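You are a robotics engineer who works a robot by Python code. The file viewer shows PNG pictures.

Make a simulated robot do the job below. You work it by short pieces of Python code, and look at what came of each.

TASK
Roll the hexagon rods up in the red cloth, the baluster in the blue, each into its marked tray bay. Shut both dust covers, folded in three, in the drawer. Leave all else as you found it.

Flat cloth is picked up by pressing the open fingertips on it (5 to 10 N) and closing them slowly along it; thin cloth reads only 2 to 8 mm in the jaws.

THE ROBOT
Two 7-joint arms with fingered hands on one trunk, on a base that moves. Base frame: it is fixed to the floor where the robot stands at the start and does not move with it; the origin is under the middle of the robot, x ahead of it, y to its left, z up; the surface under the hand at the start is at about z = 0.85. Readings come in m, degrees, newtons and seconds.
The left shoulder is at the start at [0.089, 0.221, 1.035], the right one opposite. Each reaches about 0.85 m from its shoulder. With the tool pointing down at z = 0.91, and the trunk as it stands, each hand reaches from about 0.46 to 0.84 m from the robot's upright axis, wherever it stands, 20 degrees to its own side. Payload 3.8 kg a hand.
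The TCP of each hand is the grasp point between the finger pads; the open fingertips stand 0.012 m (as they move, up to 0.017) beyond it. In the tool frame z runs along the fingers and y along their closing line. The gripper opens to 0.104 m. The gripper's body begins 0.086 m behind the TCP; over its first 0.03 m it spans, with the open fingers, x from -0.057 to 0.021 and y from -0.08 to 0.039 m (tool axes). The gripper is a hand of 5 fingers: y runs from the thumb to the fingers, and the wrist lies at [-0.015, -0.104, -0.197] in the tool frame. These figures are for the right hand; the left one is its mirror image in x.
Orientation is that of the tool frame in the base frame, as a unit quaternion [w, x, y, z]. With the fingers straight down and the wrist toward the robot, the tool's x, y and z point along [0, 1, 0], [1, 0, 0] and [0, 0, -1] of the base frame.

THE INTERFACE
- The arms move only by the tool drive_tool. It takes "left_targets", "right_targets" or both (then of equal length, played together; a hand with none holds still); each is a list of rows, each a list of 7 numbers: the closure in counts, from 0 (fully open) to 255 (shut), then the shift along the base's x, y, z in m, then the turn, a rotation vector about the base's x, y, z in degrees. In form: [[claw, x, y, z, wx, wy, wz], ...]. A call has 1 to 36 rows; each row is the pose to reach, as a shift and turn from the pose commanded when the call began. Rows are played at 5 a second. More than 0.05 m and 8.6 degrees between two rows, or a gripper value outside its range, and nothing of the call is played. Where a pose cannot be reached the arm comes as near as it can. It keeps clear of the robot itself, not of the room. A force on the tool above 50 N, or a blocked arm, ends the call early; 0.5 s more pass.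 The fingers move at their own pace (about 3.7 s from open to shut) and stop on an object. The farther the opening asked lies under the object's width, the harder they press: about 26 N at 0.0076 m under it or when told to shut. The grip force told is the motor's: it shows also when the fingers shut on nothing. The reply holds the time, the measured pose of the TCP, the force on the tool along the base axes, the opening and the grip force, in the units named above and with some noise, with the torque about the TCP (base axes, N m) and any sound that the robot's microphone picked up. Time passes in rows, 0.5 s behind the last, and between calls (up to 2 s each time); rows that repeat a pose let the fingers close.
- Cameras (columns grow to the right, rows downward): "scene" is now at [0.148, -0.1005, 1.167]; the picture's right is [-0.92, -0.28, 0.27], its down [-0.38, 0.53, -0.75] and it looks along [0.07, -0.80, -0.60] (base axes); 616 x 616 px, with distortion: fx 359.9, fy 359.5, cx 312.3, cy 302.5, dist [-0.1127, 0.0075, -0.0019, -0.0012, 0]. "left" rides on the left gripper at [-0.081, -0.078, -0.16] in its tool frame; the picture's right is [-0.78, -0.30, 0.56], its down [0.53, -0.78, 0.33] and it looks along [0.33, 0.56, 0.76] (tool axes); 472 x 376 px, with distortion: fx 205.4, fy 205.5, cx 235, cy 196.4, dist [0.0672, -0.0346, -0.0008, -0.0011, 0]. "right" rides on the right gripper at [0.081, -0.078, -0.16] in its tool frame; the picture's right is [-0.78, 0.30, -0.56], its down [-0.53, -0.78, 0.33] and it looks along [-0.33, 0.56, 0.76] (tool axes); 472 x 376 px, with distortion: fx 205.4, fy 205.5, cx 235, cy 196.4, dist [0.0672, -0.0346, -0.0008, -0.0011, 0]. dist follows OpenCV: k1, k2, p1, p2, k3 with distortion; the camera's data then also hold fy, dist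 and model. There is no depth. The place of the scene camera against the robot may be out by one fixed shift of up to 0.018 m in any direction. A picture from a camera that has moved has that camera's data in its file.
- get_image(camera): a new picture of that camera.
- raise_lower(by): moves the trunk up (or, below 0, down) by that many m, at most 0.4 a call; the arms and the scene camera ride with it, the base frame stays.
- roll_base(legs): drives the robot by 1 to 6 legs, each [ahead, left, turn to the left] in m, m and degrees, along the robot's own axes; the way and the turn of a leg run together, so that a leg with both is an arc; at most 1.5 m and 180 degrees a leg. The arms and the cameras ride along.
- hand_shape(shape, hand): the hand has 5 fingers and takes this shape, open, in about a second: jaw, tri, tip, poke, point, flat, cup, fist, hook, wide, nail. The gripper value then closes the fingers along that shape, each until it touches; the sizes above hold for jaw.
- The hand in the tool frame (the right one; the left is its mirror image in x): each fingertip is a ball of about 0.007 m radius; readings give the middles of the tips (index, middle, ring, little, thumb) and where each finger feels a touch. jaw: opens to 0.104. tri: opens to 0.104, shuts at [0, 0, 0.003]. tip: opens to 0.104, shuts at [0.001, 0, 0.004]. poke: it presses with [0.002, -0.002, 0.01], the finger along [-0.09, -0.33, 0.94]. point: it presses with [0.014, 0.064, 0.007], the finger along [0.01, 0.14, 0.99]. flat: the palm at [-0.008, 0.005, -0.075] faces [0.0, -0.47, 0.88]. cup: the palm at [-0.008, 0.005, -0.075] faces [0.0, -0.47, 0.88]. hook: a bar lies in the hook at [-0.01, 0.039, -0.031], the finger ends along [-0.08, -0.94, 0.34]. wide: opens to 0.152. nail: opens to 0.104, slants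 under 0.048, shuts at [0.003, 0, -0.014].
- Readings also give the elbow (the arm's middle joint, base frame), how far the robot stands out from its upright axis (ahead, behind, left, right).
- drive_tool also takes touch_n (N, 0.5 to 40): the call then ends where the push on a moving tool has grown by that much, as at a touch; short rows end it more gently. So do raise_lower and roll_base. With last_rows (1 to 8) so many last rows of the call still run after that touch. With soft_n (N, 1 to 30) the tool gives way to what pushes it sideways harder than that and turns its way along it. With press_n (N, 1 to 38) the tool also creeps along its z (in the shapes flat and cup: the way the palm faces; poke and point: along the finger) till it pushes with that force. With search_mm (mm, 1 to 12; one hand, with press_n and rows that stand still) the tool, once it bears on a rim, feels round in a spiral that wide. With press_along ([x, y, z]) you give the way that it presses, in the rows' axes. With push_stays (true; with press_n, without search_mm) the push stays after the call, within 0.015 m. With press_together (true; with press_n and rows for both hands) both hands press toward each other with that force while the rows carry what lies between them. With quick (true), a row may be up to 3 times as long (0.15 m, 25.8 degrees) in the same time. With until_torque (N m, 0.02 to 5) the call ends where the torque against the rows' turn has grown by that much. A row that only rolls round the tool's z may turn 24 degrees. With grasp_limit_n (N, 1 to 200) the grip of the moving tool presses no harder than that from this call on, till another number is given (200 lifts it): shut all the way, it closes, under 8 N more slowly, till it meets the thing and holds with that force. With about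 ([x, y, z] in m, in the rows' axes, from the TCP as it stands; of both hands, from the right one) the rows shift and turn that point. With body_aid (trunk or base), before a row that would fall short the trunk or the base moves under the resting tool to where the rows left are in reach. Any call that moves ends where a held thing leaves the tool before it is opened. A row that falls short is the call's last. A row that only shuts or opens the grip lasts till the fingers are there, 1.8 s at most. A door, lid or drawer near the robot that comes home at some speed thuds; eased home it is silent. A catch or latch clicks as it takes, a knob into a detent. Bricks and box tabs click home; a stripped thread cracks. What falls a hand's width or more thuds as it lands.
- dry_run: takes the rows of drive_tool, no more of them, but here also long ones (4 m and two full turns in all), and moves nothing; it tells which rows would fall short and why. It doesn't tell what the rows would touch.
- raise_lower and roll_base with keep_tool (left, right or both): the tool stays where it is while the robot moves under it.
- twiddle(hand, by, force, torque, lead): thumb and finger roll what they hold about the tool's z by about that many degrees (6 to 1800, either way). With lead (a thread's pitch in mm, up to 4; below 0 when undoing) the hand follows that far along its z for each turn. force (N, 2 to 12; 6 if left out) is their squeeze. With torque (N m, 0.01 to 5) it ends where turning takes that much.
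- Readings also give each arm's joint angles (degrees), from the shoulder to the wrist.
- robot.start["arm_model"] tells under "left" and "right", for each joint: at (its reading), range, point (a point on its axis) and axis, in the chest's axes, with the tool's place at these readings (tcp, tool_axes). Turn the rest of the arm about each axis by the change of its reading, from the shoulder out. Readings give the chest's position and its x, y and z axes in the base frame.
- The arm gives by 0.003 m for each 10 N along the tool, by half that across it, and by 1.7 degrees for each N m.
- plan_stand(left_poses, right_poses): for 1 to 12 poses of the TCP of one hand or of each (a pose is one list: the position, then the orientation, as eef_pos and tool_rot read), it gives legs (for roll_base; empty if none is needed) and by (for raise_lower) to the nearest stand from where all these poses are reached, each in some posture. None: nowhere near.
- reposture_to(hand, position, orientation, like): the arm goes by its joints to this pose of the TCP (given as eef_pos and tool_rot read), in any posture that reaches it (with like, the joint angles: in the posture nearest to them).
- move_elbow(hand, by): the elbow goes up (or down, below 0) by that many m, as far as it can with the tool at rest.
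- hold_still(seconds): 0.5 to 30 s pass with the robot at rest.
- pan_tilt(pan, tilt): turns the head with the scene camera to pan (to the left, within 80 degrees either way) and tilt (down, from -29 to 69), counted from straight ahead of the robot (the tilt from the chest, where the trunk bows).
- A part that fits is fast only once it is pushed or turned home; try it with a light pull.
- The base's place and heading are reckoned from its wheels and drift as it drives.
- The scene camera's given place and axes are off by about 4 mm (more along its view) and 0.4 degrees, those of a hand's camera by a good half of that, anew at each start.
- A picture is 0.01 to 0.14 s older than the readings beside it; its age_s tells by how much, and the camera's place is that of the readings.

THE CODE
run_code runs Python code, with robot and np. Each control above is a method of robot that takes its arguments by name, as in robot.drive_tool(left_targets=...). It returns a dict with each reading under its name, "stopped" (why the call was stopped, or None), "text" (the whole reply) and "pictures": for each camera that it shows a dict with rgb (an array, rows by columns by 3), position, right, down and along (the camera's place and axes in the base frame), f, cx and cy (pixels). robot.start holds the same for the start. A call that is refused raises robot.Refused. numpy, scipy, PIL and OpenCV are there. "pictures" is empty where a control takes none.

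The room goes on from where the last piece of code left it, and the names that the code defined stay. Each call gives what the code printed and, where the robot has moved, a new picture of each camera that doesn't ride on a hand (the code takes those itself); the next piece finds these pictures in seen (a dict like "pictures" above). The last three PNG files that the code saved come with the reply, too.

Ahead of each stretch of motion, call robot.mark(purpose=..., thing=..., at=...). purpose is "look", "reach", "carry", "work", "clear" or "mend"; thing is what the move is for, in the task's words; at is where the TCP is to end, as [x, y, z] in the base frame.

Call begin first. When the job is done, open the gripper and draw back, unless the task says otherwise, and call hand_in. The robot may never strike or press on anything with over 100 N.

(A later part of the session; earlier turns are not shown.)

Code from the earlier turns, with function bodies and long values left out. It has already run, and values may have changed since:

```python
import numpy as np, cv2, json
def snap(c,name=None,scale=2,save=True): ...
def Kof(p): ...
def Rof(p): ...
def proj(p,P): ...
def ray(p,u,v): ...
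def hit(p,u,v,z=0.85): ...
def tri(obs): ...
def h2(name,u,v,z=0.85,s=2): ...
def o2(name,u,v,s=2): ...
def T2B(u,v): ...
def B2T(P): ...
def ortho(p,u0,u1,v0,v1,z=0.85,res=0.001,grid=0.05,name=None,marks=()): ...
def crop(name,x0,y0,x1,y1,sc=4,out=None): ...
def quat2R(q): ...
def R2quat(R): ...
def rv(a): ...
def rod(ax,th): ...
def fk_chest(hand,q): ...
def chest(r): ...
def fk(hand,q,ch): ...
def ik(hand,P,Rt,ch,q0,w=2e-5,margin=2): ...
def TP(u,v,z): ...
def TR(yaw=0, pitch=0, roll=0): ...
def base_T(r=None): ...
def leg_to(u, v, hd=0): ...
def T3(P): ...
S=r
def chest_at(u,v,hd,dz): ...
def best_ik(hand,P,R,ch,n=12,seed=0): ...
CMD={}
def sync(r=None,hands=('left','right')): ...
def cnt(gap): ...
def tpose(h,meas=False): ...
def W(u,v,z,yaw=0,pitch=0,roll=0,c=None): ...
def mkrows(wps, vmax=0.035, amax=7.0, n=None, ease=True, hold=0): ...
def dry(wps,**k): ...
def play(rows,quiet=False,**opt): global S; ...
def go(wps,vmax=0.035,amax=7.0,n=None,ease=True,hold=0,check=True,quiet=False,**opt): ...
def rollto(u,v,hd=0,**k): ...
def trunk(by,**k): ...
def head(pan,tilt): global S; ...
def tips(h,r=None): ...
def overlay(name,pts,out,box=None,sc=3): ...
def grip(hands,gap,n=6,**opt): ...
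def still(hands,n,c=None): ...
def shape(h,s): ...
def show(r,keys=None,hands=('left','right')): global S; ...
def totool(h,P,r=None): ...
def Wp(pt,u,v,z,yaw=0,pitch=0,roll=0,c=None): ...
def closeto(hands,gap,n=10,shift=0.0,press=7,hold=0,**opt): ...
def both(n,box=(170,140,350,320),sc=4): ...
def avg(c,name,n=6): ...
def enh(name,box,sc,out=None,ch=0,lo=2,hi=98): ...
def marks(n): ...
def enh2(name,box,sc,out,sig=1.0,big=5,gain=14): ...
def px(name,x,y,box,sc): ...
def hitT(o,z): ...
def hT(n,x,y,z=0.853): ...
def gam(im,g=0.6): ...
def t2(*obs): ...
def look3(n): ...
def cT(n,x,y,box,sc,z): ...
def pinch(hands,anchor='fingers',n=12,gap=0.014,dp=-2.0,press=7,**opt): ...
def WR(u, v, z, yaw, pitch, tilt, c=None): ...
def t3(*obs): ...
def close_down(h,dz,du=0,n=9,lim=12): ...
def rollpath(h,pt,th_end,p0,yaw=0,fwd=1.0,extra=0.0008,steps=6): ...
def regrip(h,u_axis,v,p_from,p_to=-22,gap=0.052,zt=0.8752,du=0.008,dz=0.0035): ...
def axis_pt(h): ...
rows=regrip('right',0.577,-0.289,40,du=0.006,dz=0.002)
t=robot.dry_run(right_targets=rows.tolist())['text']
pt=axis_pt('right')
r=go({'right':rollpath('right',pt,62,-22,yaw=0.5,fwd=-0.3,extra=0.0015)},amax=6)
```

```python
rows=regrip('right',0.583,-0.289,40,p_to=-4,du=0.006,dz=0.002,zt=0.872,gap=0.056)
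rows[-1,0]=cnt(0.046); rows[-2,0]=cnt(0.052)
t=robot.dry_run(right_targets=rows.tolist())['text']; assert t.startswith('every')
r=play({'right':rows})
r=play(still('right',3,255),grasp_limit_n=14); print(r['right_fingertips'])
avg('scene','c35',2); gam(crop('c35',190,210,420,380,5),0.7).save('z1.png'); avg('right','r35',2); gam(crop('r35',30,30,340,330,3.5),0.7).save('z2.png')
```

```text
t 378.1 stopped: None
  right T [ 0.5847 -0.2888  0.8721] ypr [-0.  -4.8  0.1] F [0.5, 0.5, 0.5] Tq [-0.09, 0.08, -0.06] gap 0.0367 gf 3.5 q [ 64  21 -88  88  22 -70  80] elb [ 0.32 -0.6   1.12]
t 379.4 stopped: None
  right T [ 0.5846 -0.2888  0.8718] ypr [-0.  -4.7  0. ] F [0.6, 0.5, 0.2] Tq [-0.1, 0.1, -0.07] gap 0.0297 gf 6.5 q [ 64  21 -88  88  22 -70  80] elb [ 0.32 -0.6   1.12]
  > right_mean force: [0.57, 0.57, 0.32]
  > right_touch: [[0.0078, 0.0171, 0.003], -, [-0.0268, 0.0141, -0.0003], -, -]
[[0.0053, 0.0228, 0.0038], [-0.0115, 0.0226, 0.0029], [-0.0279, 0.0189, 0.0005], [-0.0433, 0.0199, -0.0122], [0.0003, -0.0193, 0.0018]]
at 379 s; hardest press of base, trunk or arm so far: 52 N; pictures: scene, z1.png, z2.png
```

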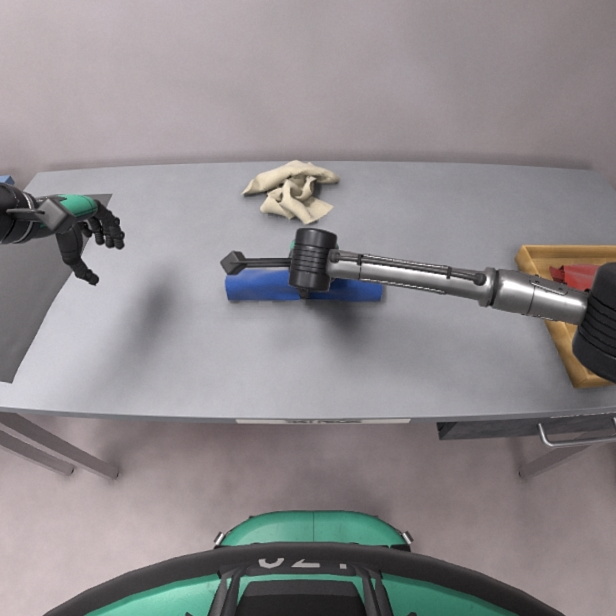

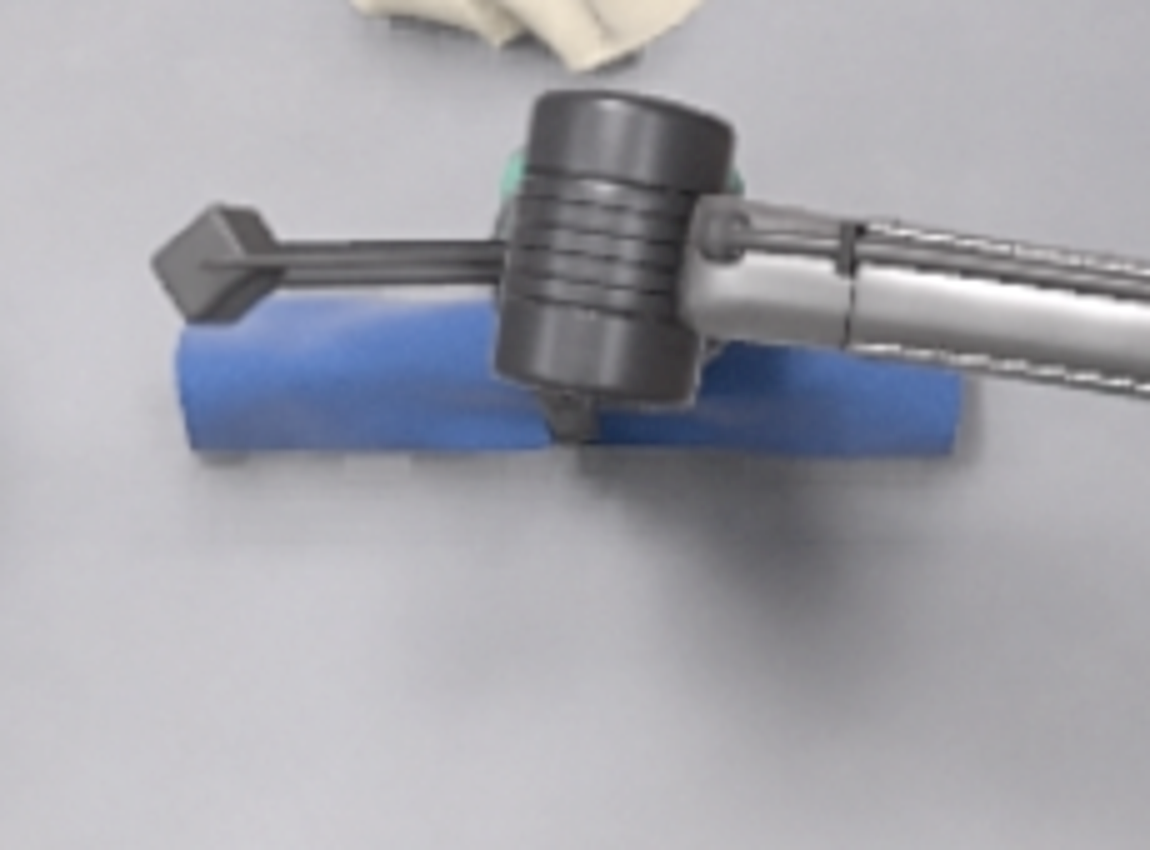

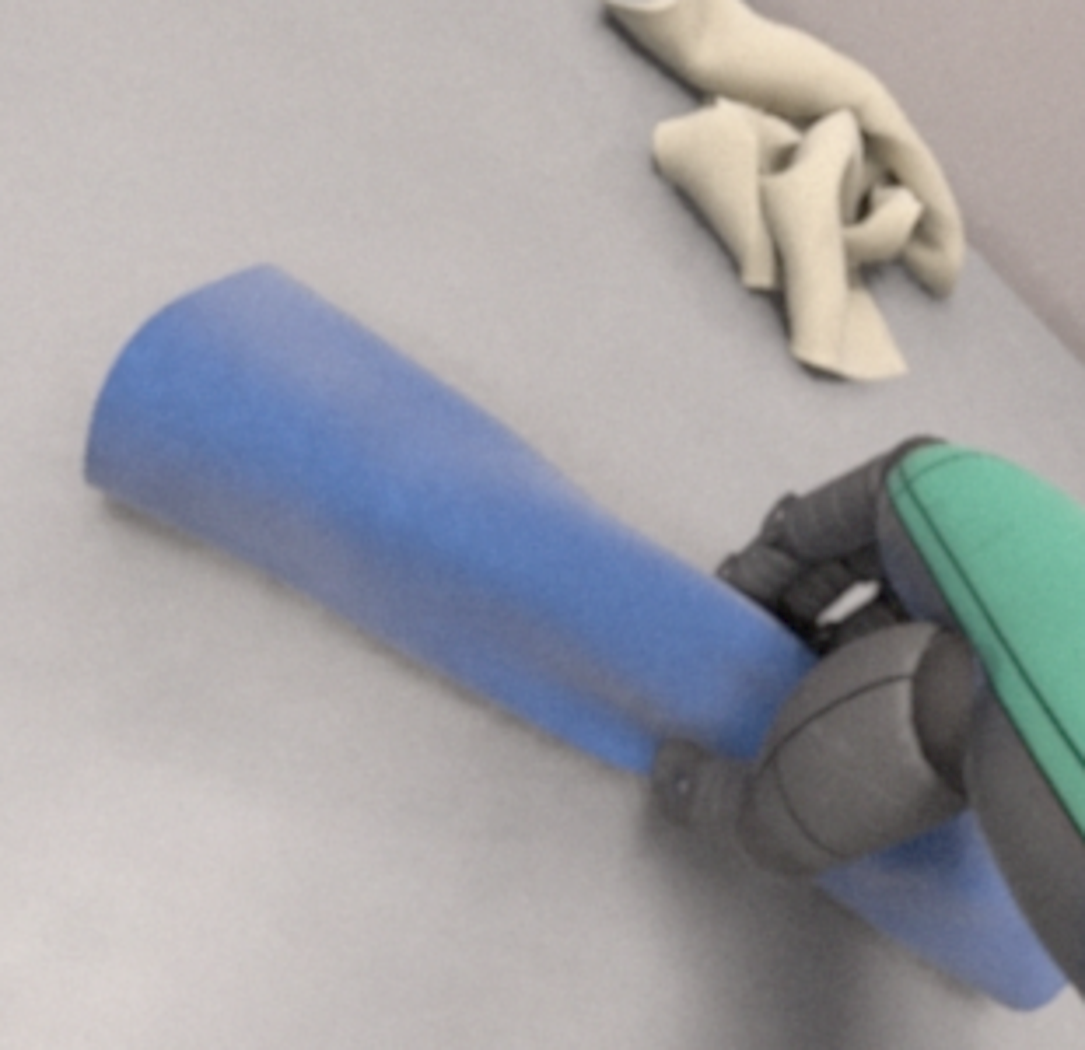

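```python
robot.mark(purpose='carry',thing='baluster in the blue cloth',at=TP(0.455,-0.908,0.88).tolist())
r=go({'right':[W(0.584,-0.289,0.895,0,-4),W(0.55,-0.33,0.95,1,-4),W(0.49,-0.42,0.985,2,-4)]},vmax=0.02)
snap('scene','c36',save=False); gam(crop('c36',280,190,540,400,4),0.7).save('z1.png'); avg('right','r36',2); gam(crop('r36',30,30,340,330,3.5),0.7).save('z2.png')
```

```text
t 382.6 stopped: None
  right T [ 0.4902 -0.4202  0.985 ] ypr [ 2.1 -4.7  0.1] F [0.4, 0.7, -1.5] Tq [-0.11, 0.06, -0.06] gap 0.0244 gf 14.3 q [ 68  56 -82 130  32 -77  76] elb [ 0.25 -0.75  1.19]
  > right_touch: [[0.0072, 0.0148, 0.0022], -, [-0.0267, 0.0101, -0.0008], -, [0.0006, -0.0116, 0.0011]]
at 383 s; hardest press of base, trunk or arm so far: 52 N; pictures: scene, z1.png, z2.png
```

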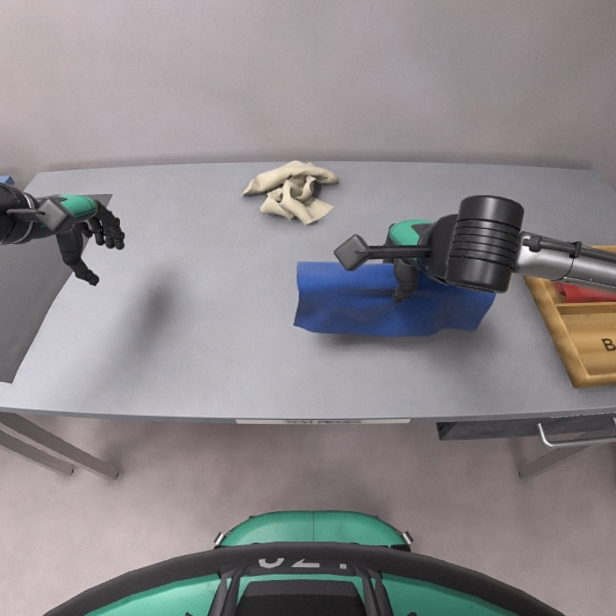

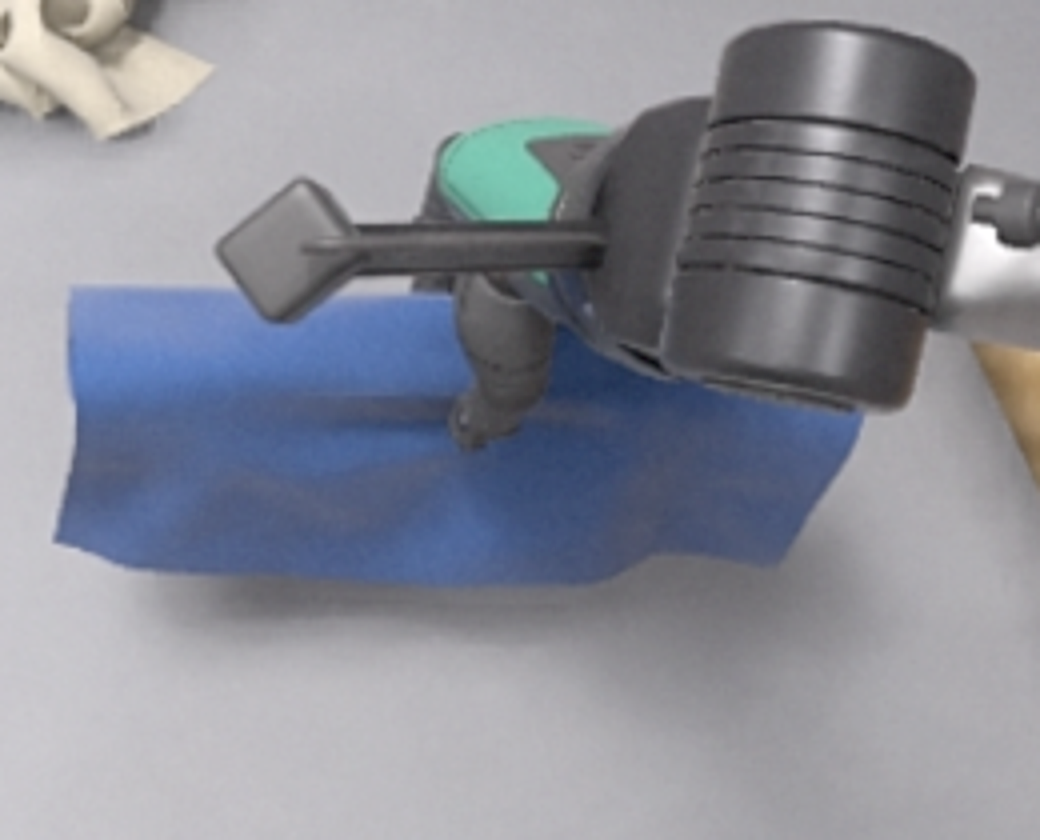

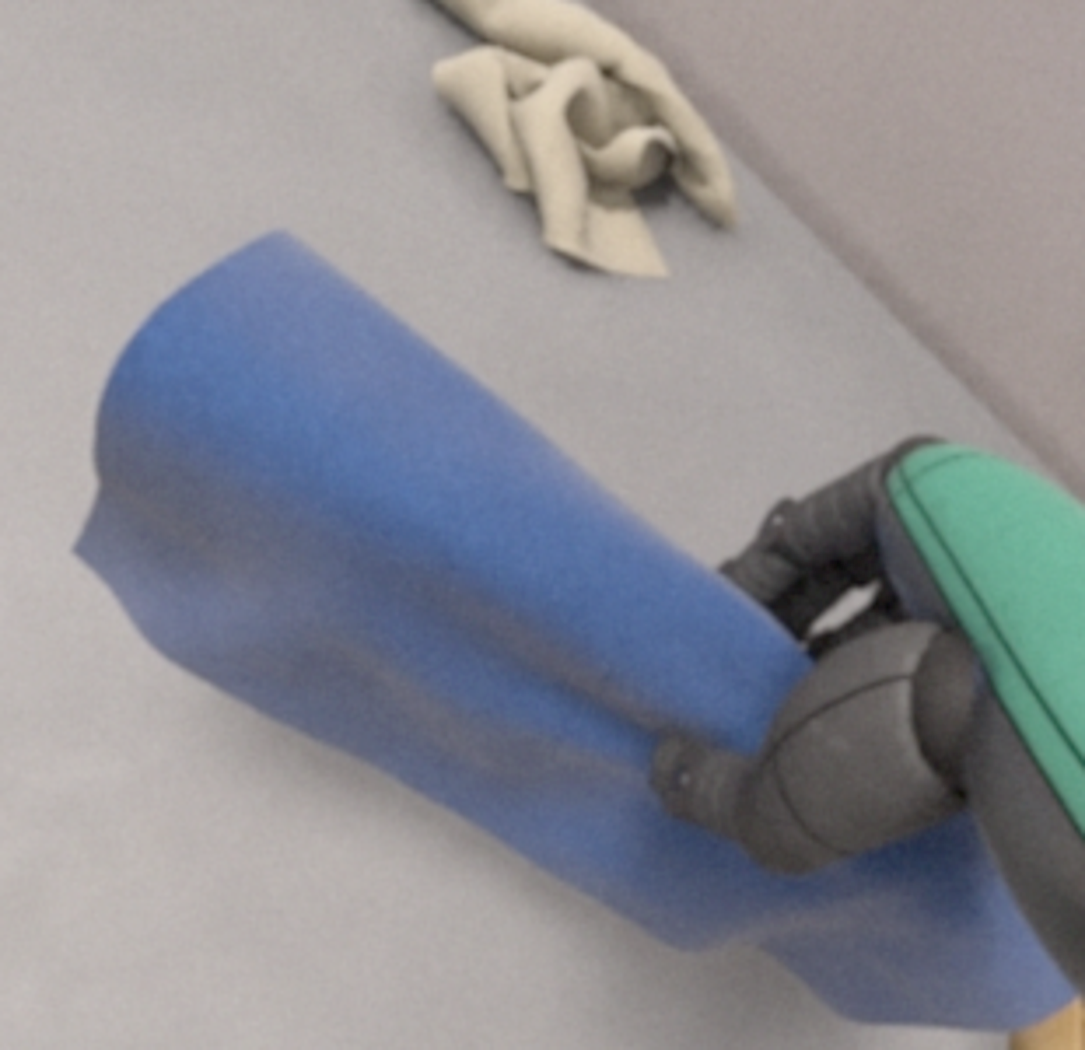

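```python
print(t3(('c36',55,542,(280,190),4),('r36',75,550,(30,30),3.5)))
print(t3(('c36',590,583,(280,190),4),('r36',690,948,(30,30),3.5)))
print(t3(('c36',135,570,(280,190),4),('r36',160,650,(30,30),3.5)))
print(t3(('c36',70,288,(280,190),4),('r36',275,232,(30,30),3.5)))
```

```text
(array([ 0.4769, -0.2683,  0.9013]), array([0.0013, 0.0013]))
(array([ 0.4573, -0.4802,  0.9026]), array([0.0033, 0.0033]))
(array([ 0.4653, -0.2994,  0.8987]), array([0.0014, 0.0014]))
(array([ 0.52  , -0.2772,  1.0005]), array([0.0016, 0.0016]))
at 383 s; hardest press of base, trunk or arm so far: 52 N; pictures: none, as the robot has not moved
```

```python
r=go({'right':[W(0.505,-0.42,1.005,2,-4)]},n=3,quiet=True)
r=rollto(0.07,-0.785,0)
p=avg('scene','c37',3); ortho(p,0.25,0.80,-1.2,-0.6,z=0.893,res=0.0006,name='o1'); avg('right','r37',2); gam(crop('r37',0,0,472,376,2.5),0.8).save('z2.png')
```

```text
t 400.9 stopped: None
  left T [ 0.5408 -0.4885  0.9998] ypr [-10.2  -2.5   0. ] F [-0.6, -0.1, 0.3] Tq [0.02, -0.06, 0.03] gap 0.054 gf 0.0 q [ 13  64 -11 119  52 -66  23] elb [ 0.15 -0.3   1.13]
  right T [ 0.5193 -0.9082  1.0048] ypr [ 1.9 -4.6  0.1] F [0.2, 0.7, -1.3] Tq [-0.11, 0.03, -0.06] gap 0.0154 gf 13.8 q [ 70  55 -80 128  36 -78  73] elb [ 0.27 -1.23  1.19]
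  > right_touch: [[0.008, 0.0195, -0.018], -, [-0.0278, 0.0062, -0.0048], [-0.0427, 0.0087, -0.01], [0.0006, -0.0084, -0.0107]]
base [ 0.0699 -0.7837 -0.2   ]
at 401 s; hardest press of base, trunk or arm so far: 52 N; pictures: scene, o1.png, z2.png
```

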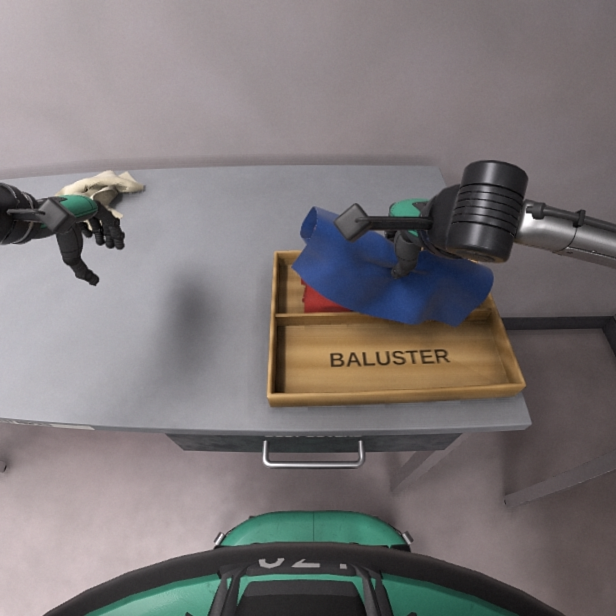

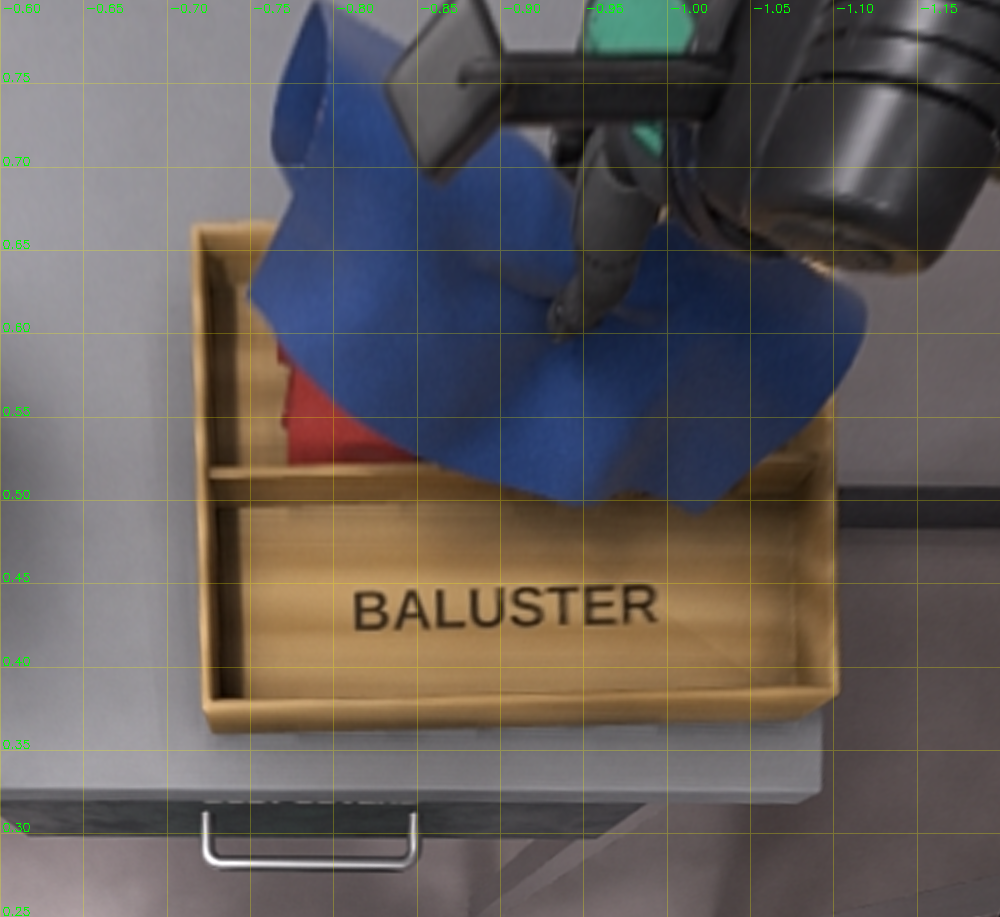

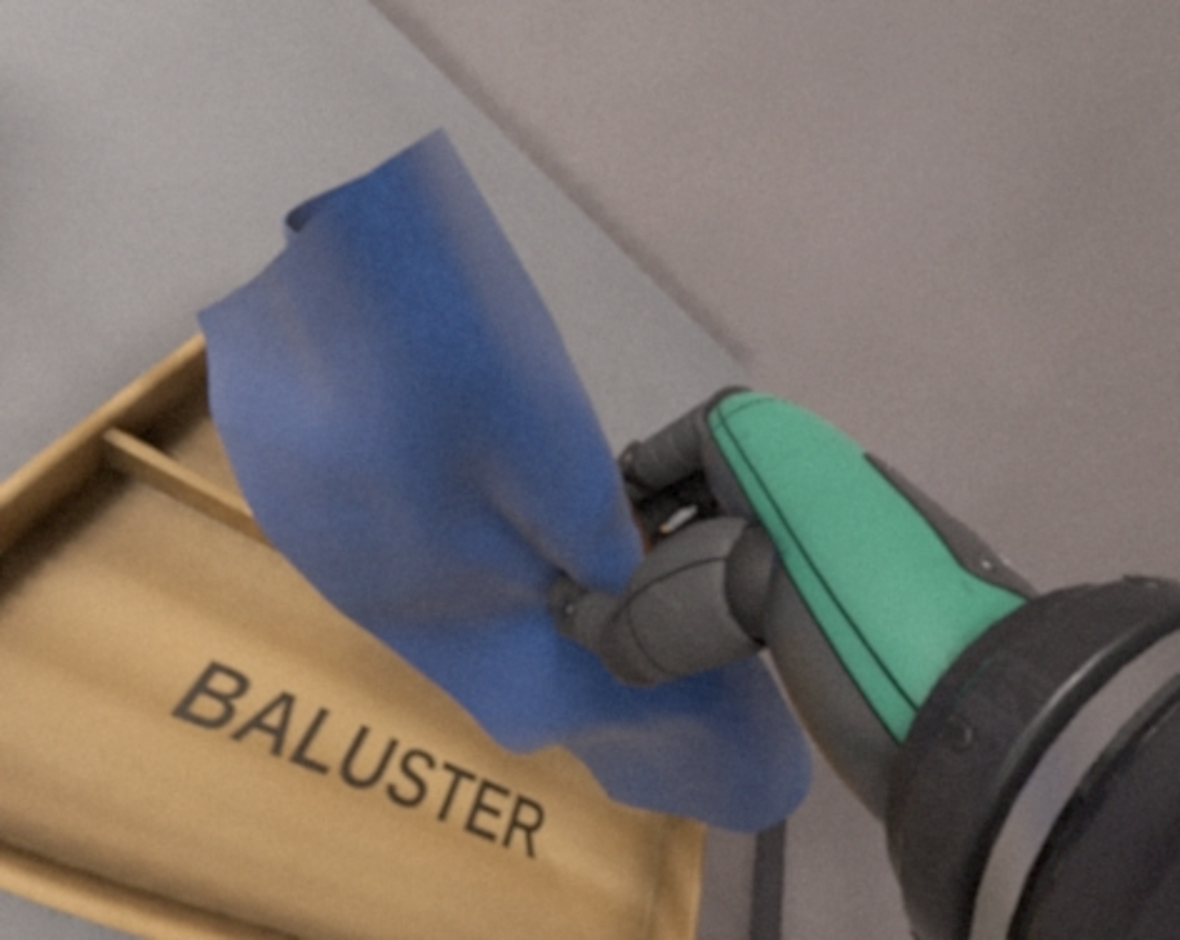

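```python
gam(crop('c37',280,180,510,340,5),0.65).save('z1.png')
print(S['right_fingertips'])
avg('right','r37',4); gam(crop('r37',60,30,340,350,3.5),0.6).save('z2.png')
```

```text
[[0.0049, 0.0135, 0.0032], [-0.0105, 0.0096, 0.0017], [-0.0268, 0.0118, -0.0003], [-0.0418, 0.0154, -0.0115], [0.0025, -0.0093, 0.0009]]
at 401 s; hardest press of base, trunk or arm so far: 52 N; pictures: z1.png, z2.png
```

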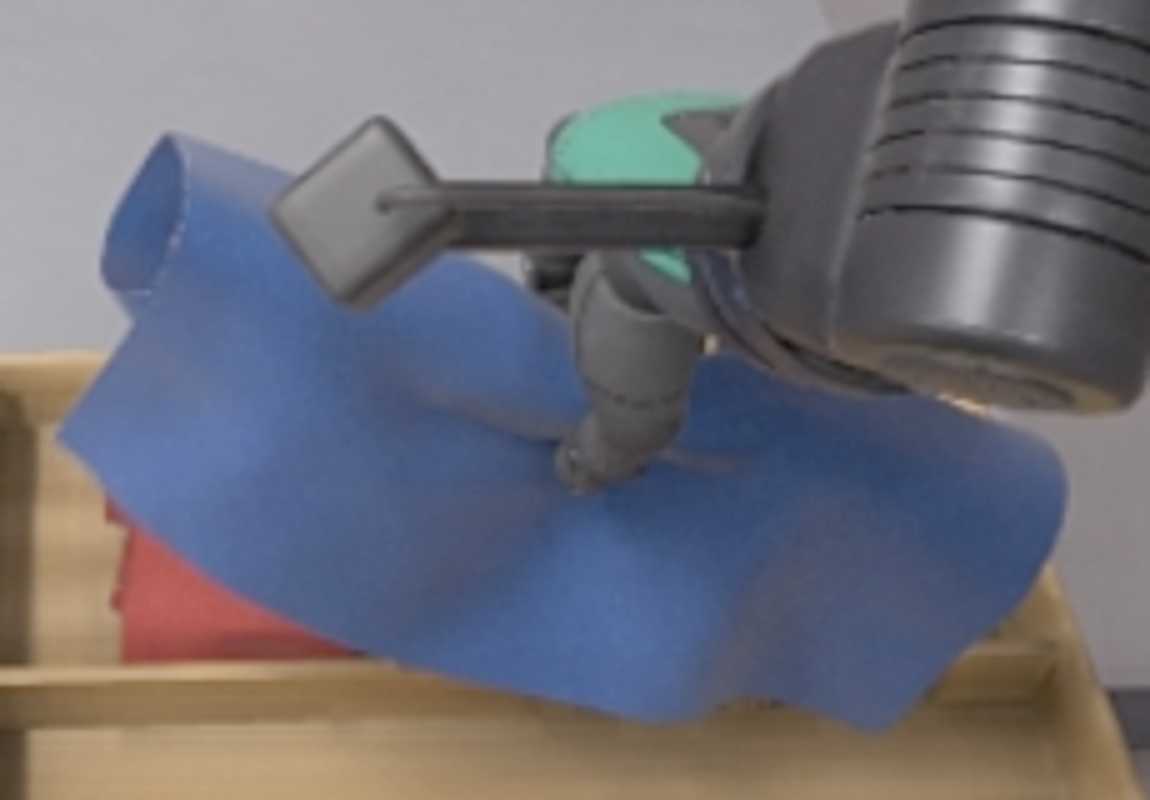

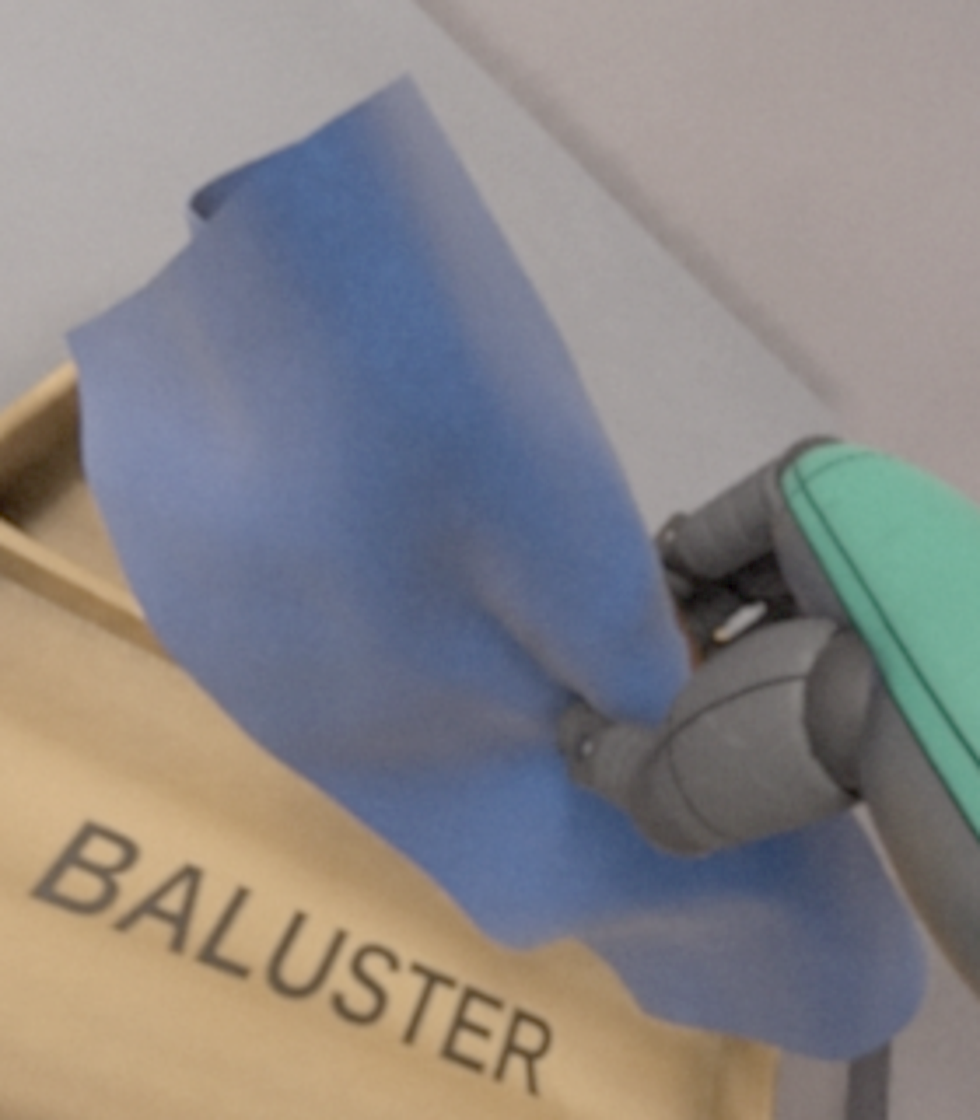

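```python
B1=(280,180);B2=(60,30)
for nm,a,b in [('L top',(170,132),(408,74)),('L bottom',(102,265),(190,205)),('L tail corner',(56,436),(66,337)),('R end top',(1060,460),(918,950)),('R end near',(1062,520),(905,1020)),('R tail corner',(880,731),(645,1012)),('tail mid',(670,722),(515,948))]:
    print(nm,t3(('c37',*a,B1,5),('r37',*b,B2,3.5)))
```

```text
L top (array([ 0.5654, -0.7895,  1.075 ]), array([0.0023, 0.0023]))
L bottom (array([ 0.5453, -0.7703,  1.0403]), array([0.0024, 0.0024]))
L tail corner (array([ 0.5375, -0.7546,  0.9854]), array([0.0008, 0.0008]))
R end top (array([ 0.5146, -1.0452,  0.9989]), array([0.0001, 0.0001]))
R end near (array([ 0.492 , -1.0385,  0.9991]), array([0.0003, 0.0003]))
R tail corner (array([ 0.4826, -1.0122,  0.9076]), array([0.0001, 0.0001]))
tail mid (array([ 0.4773, -0.9419,  0.9241]), array([0.0026, 0.0026]))
at 401 s; hardest press of base, trunk or arm so far: 52 N; pictures: none, as the robot has not moved
```

```python
sync(hands=['right'])
P0,R0=CMD['right']
d=TP(0.045,0.262,0.073)-TP(0,0,0); d/=np.linalg.norm(d)
e=TP(-np.sin(np.radians(1.5)),np.cos(np.radians(1.5)),0)-TP(0,0,0)
ax=np.cross(d,e); ang=np.degrees(np.arcsin(np.linalg.norm(ax))); ax/=np.linalg.norm(ax)
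Rl=rv(ax*ang)@R0
ptc=R0.T@(TP(0.5295,-0.909,1.018)-P0); print(ang,ptc)
def WC(u,v,z,c=None): return (TP(u,v,z)-Rl@ptc,Rl,c)
r=go({'right':[WC(0.525,-0.909,0.975)]},vmax=0.012,amax=4)
p=avg('scene','c38',3); gam(crop('c38',260,200,540,420,4),0.65).save('z1.png'); avg('right','r38',2); gam(crop('r38',60,30,340,350,3.5),0.6).save('z2.png')
```

```text
18.95257297721725 [-0.0011  0.0112 -0.0124]
t 402.8 stopped: None
  right T [ 0.5153 -0.9131  0.9621] ypr [ 14.1  -2.8 -15.2] F [0.4, 0.7, -1.2] Tq [-0.11, 0.07, -0.06] gap 0.0154 gf 13.7 q [ 70  50 -87 125  28 -80  61] elb [ 0.28 -1.21  1.18]
  > right_touch: [[0.0079, 0.0192, -0.0181], -, [-0.0282, 0.0058, -0.0038], [-0.0429, 0.0082, -0.0102], [0.0, -0.0075, -0.0107]]
at 403 s; hardest press of base, trunk or arm so far: 52 N; pictures: scene, z1.png, z2.png
```

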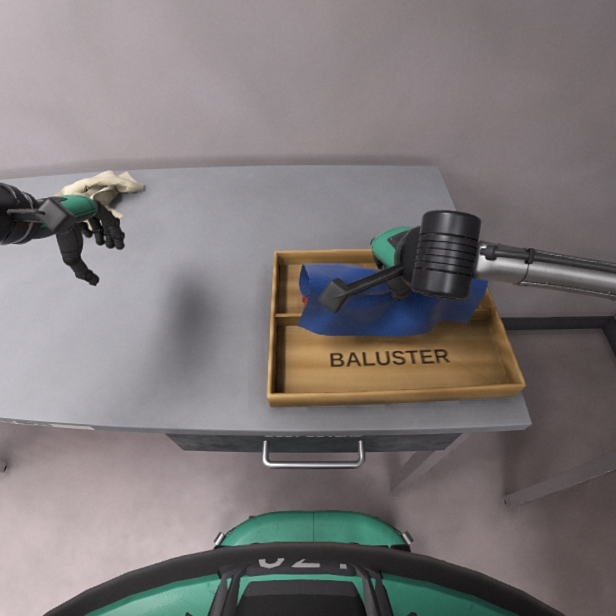

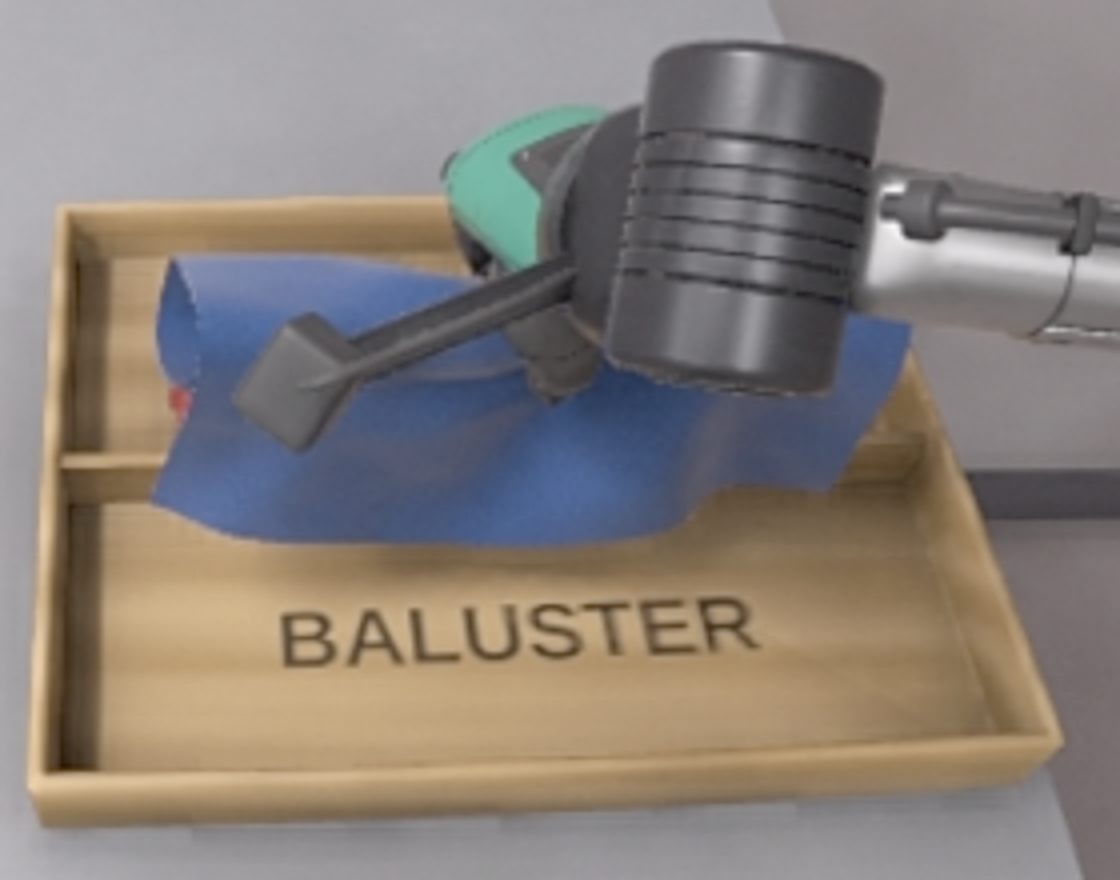

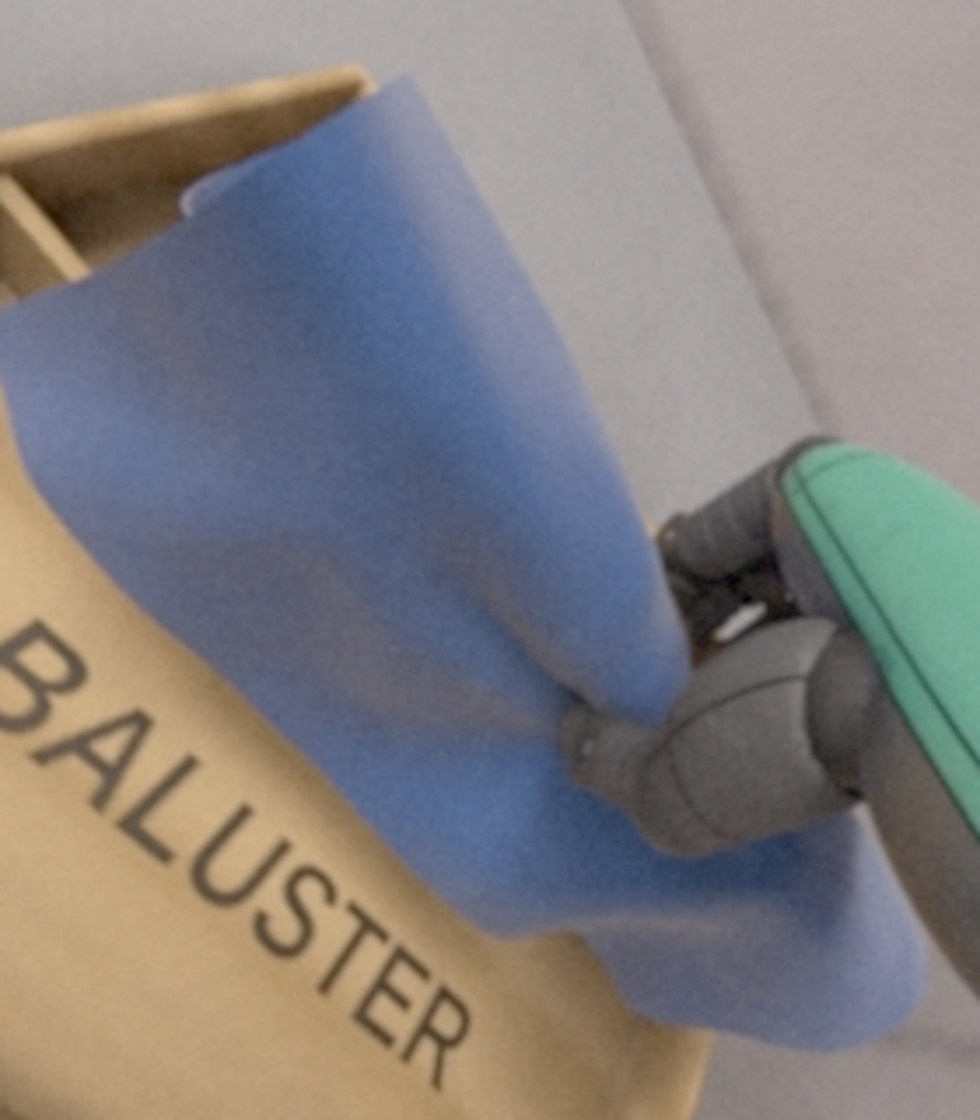

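```python
B1=(260,200)
print('L corner',t3(('c38',152,503,B1,4),('r38',-8,315,B2,3.5)))
print('mid',t3(('c38',650,538,B1,4),('r38',500,937,B2,3.5)))
print('L mid',t3(('c38',240,538,B1,4),('r38',35,480,B2,3.5)))
print('R corner',t3(('c38',828,490,B1,4),('r38',635,1010,B2,3.5)))
print('L top',t3(('c38',176,258,B1,4),('r38',410,75,B2,3.5)))
print('divider',cT('c38',62,460,B1,4,0.888),cT('c38',920,441,B1,4,0.888),'foot',cT('c38',70,503,B1,4,0.859),cT('c38',905,482,B1,4,0.859))
print('near wall',cT('c38',42,778,B1,4,0.895),cT('c38',1040,733,B1,4,0.895))
```

```text
L corner (array([ 0.494 , -0.7616,  0.9005]), array([0.0033, 0.0033]))
mid (array([ 0.4761, -0.9599,  0.9026]), array([0.0046, 0.0046]))
L mid (array([ 0.4767, -0.795 ,  0.9003]), array([0.0034, 0.0034]))
R corner (array([ 0.4993, -1.0395,  0.8954]), array([0.0013, 0.0013]))
L top (array([ 0.5252, -0.7762,  1.0058]), array([0.0027, 0.0027]))
divider [ 0.5205 -0.7252  0.888 ] [ 0.5276 -1.091   0.888 ] foot [ 0.5187 -0.7263  0.859 ] [ 0.5263 -1.0953  0.859 ]
near wall [ 0.3777 -0.7266  0.895 ] [ 0.3874 -1.0936  0.895 ]
at 403 s; hardest press of base, trunk or arm so far: 52 N; pictures: none, as the robot has not moved
```

```python
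r=go({'right':[WC(0.541,-0.909,0.950),WC(0.538,-0.909,0.936),WC(0.525,-0.909,0.931),WC(0.50,-0.909,0.926),WC(0.478,-0.909,0.916),WC(0.463,-0.909,0.902)]},vmax=0.009)
p=avg('scene','c39',3); gam(crop('c39',260,200,540,420,4),0.65).save('z1.png'); avg('right','r39',2); gam(crop('r39',30,30,340,370,3.2),0.6).save('z2.png')
```

```text
t 406.8 stopped: None
  right T [ 0.453  -0.9133  0.8898] ypr [ 14.1  -2.9 -15.2] F [0.7, 0.6, -1.3] Tq [-0.11, 0.11, -0.06] gap 0.0154 gf 13.9 q [ 60  52 -94 130  12 -80  70] elb [ 0.26 -1.22  1.15]
  > right_touch: [[0.0083, 0.0191, -0.0177], -, [-0.0277, 0.0058, -0.0047], [-0.0436, 0.0086, -0.0096], [0.0003, -0.0079, -0.0127]]
at 407 s; hardest press of base, trunk or arm so far: 52 N; pictures: scene, z1.png, z2.png
```

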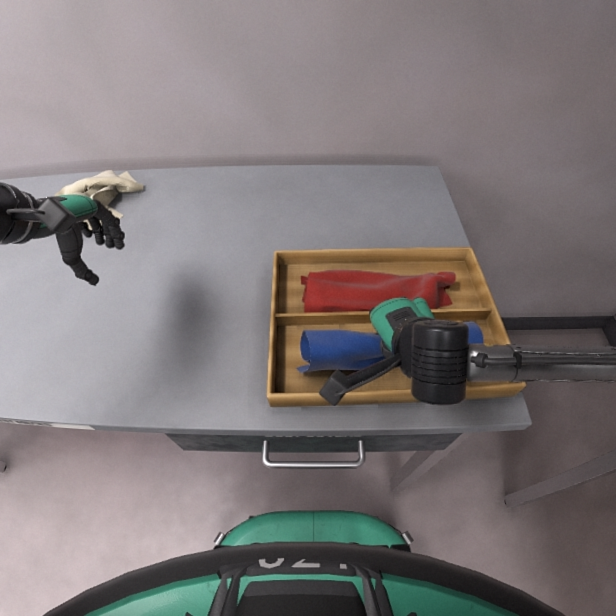

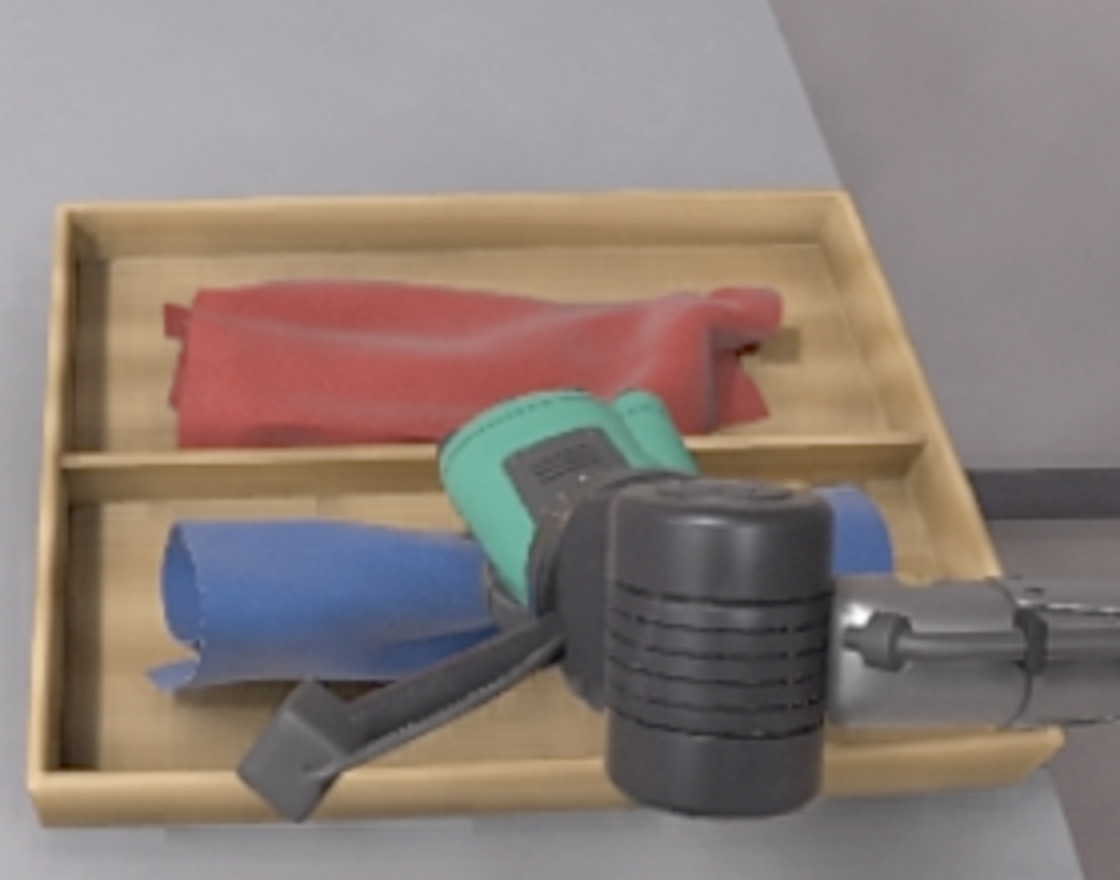

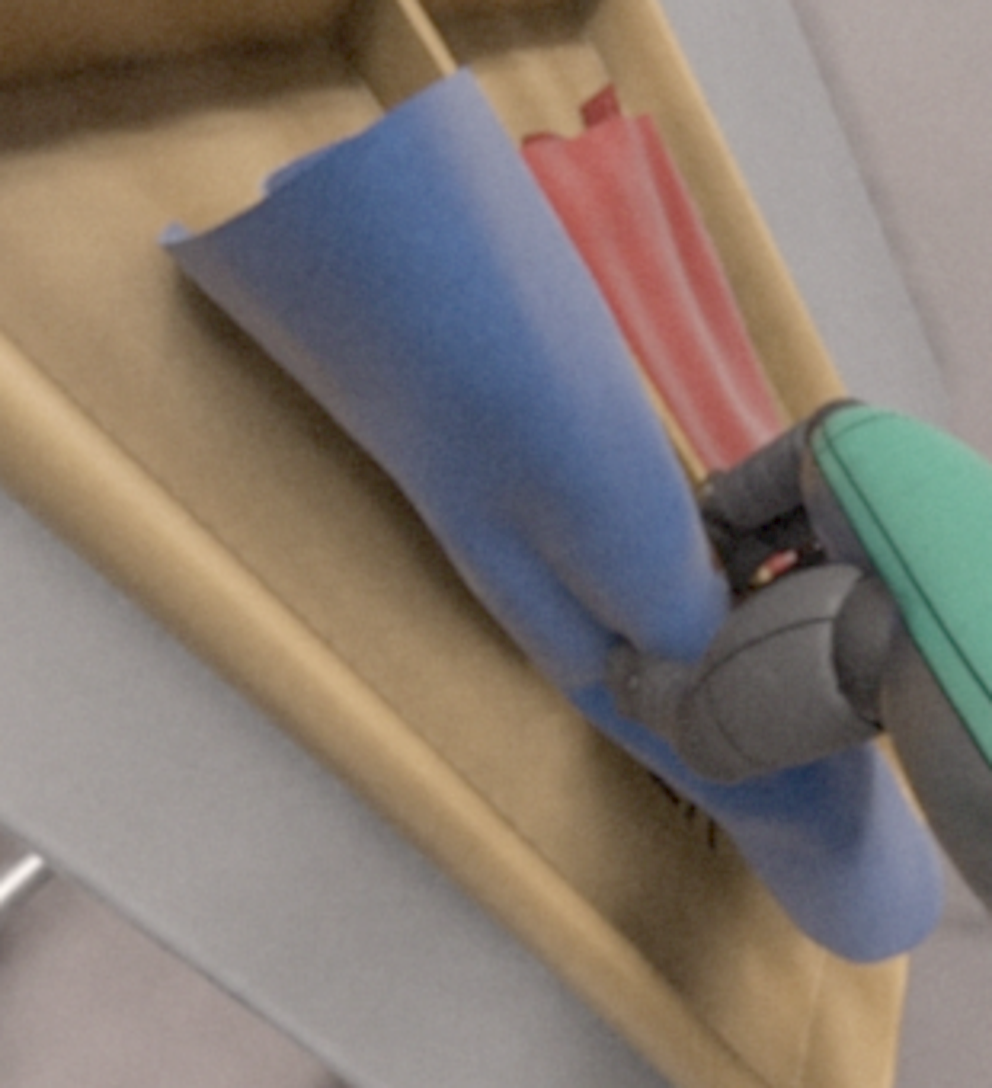

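```python
r=go({'right':[WC(0.457,-0.909,0.889),WC(0.456,-0.909,0.876)]},n=8,ease=False,touch_n=2.5)
p=avg('scene','c40',3); gam(crop('c40',260,200,540,420,4),0.65).save('z1.png'); avg('right','r40',2); gam(crop('r40',30,30,340,370,3.2),0.6).save('z2.png')
```

```text
t 408.9 stopped: stopped in row 8 (right hand): the force on the tool changed by as much as was asked; the commanded pose now lies on the row's line, as far along as the tool got
  right T [ 0.4472 -0.9126  0.8705] ypr [ 14.1  -2.9 -15.1] F [0.2, -0.1, -0.8] Tq [-0.02, 0.05, -0.01] gap 0.0154 gf 14.3 q [ 59  51 -97 128  10 -78  72] elb [ 0.26 -1.22  1.14]
  > right_touch: [[0.0071, 0.0195, -0.018], -, [-0.0276, 0.0057, -0.0042], [-0.043, 0.0103, -0.0101], [-0.0006, -0.0079, -0.0122]]
at 409 s; hardest press of base, trunk or arm so far: 52 N; pictures: scene, z1.png, z2.png
```

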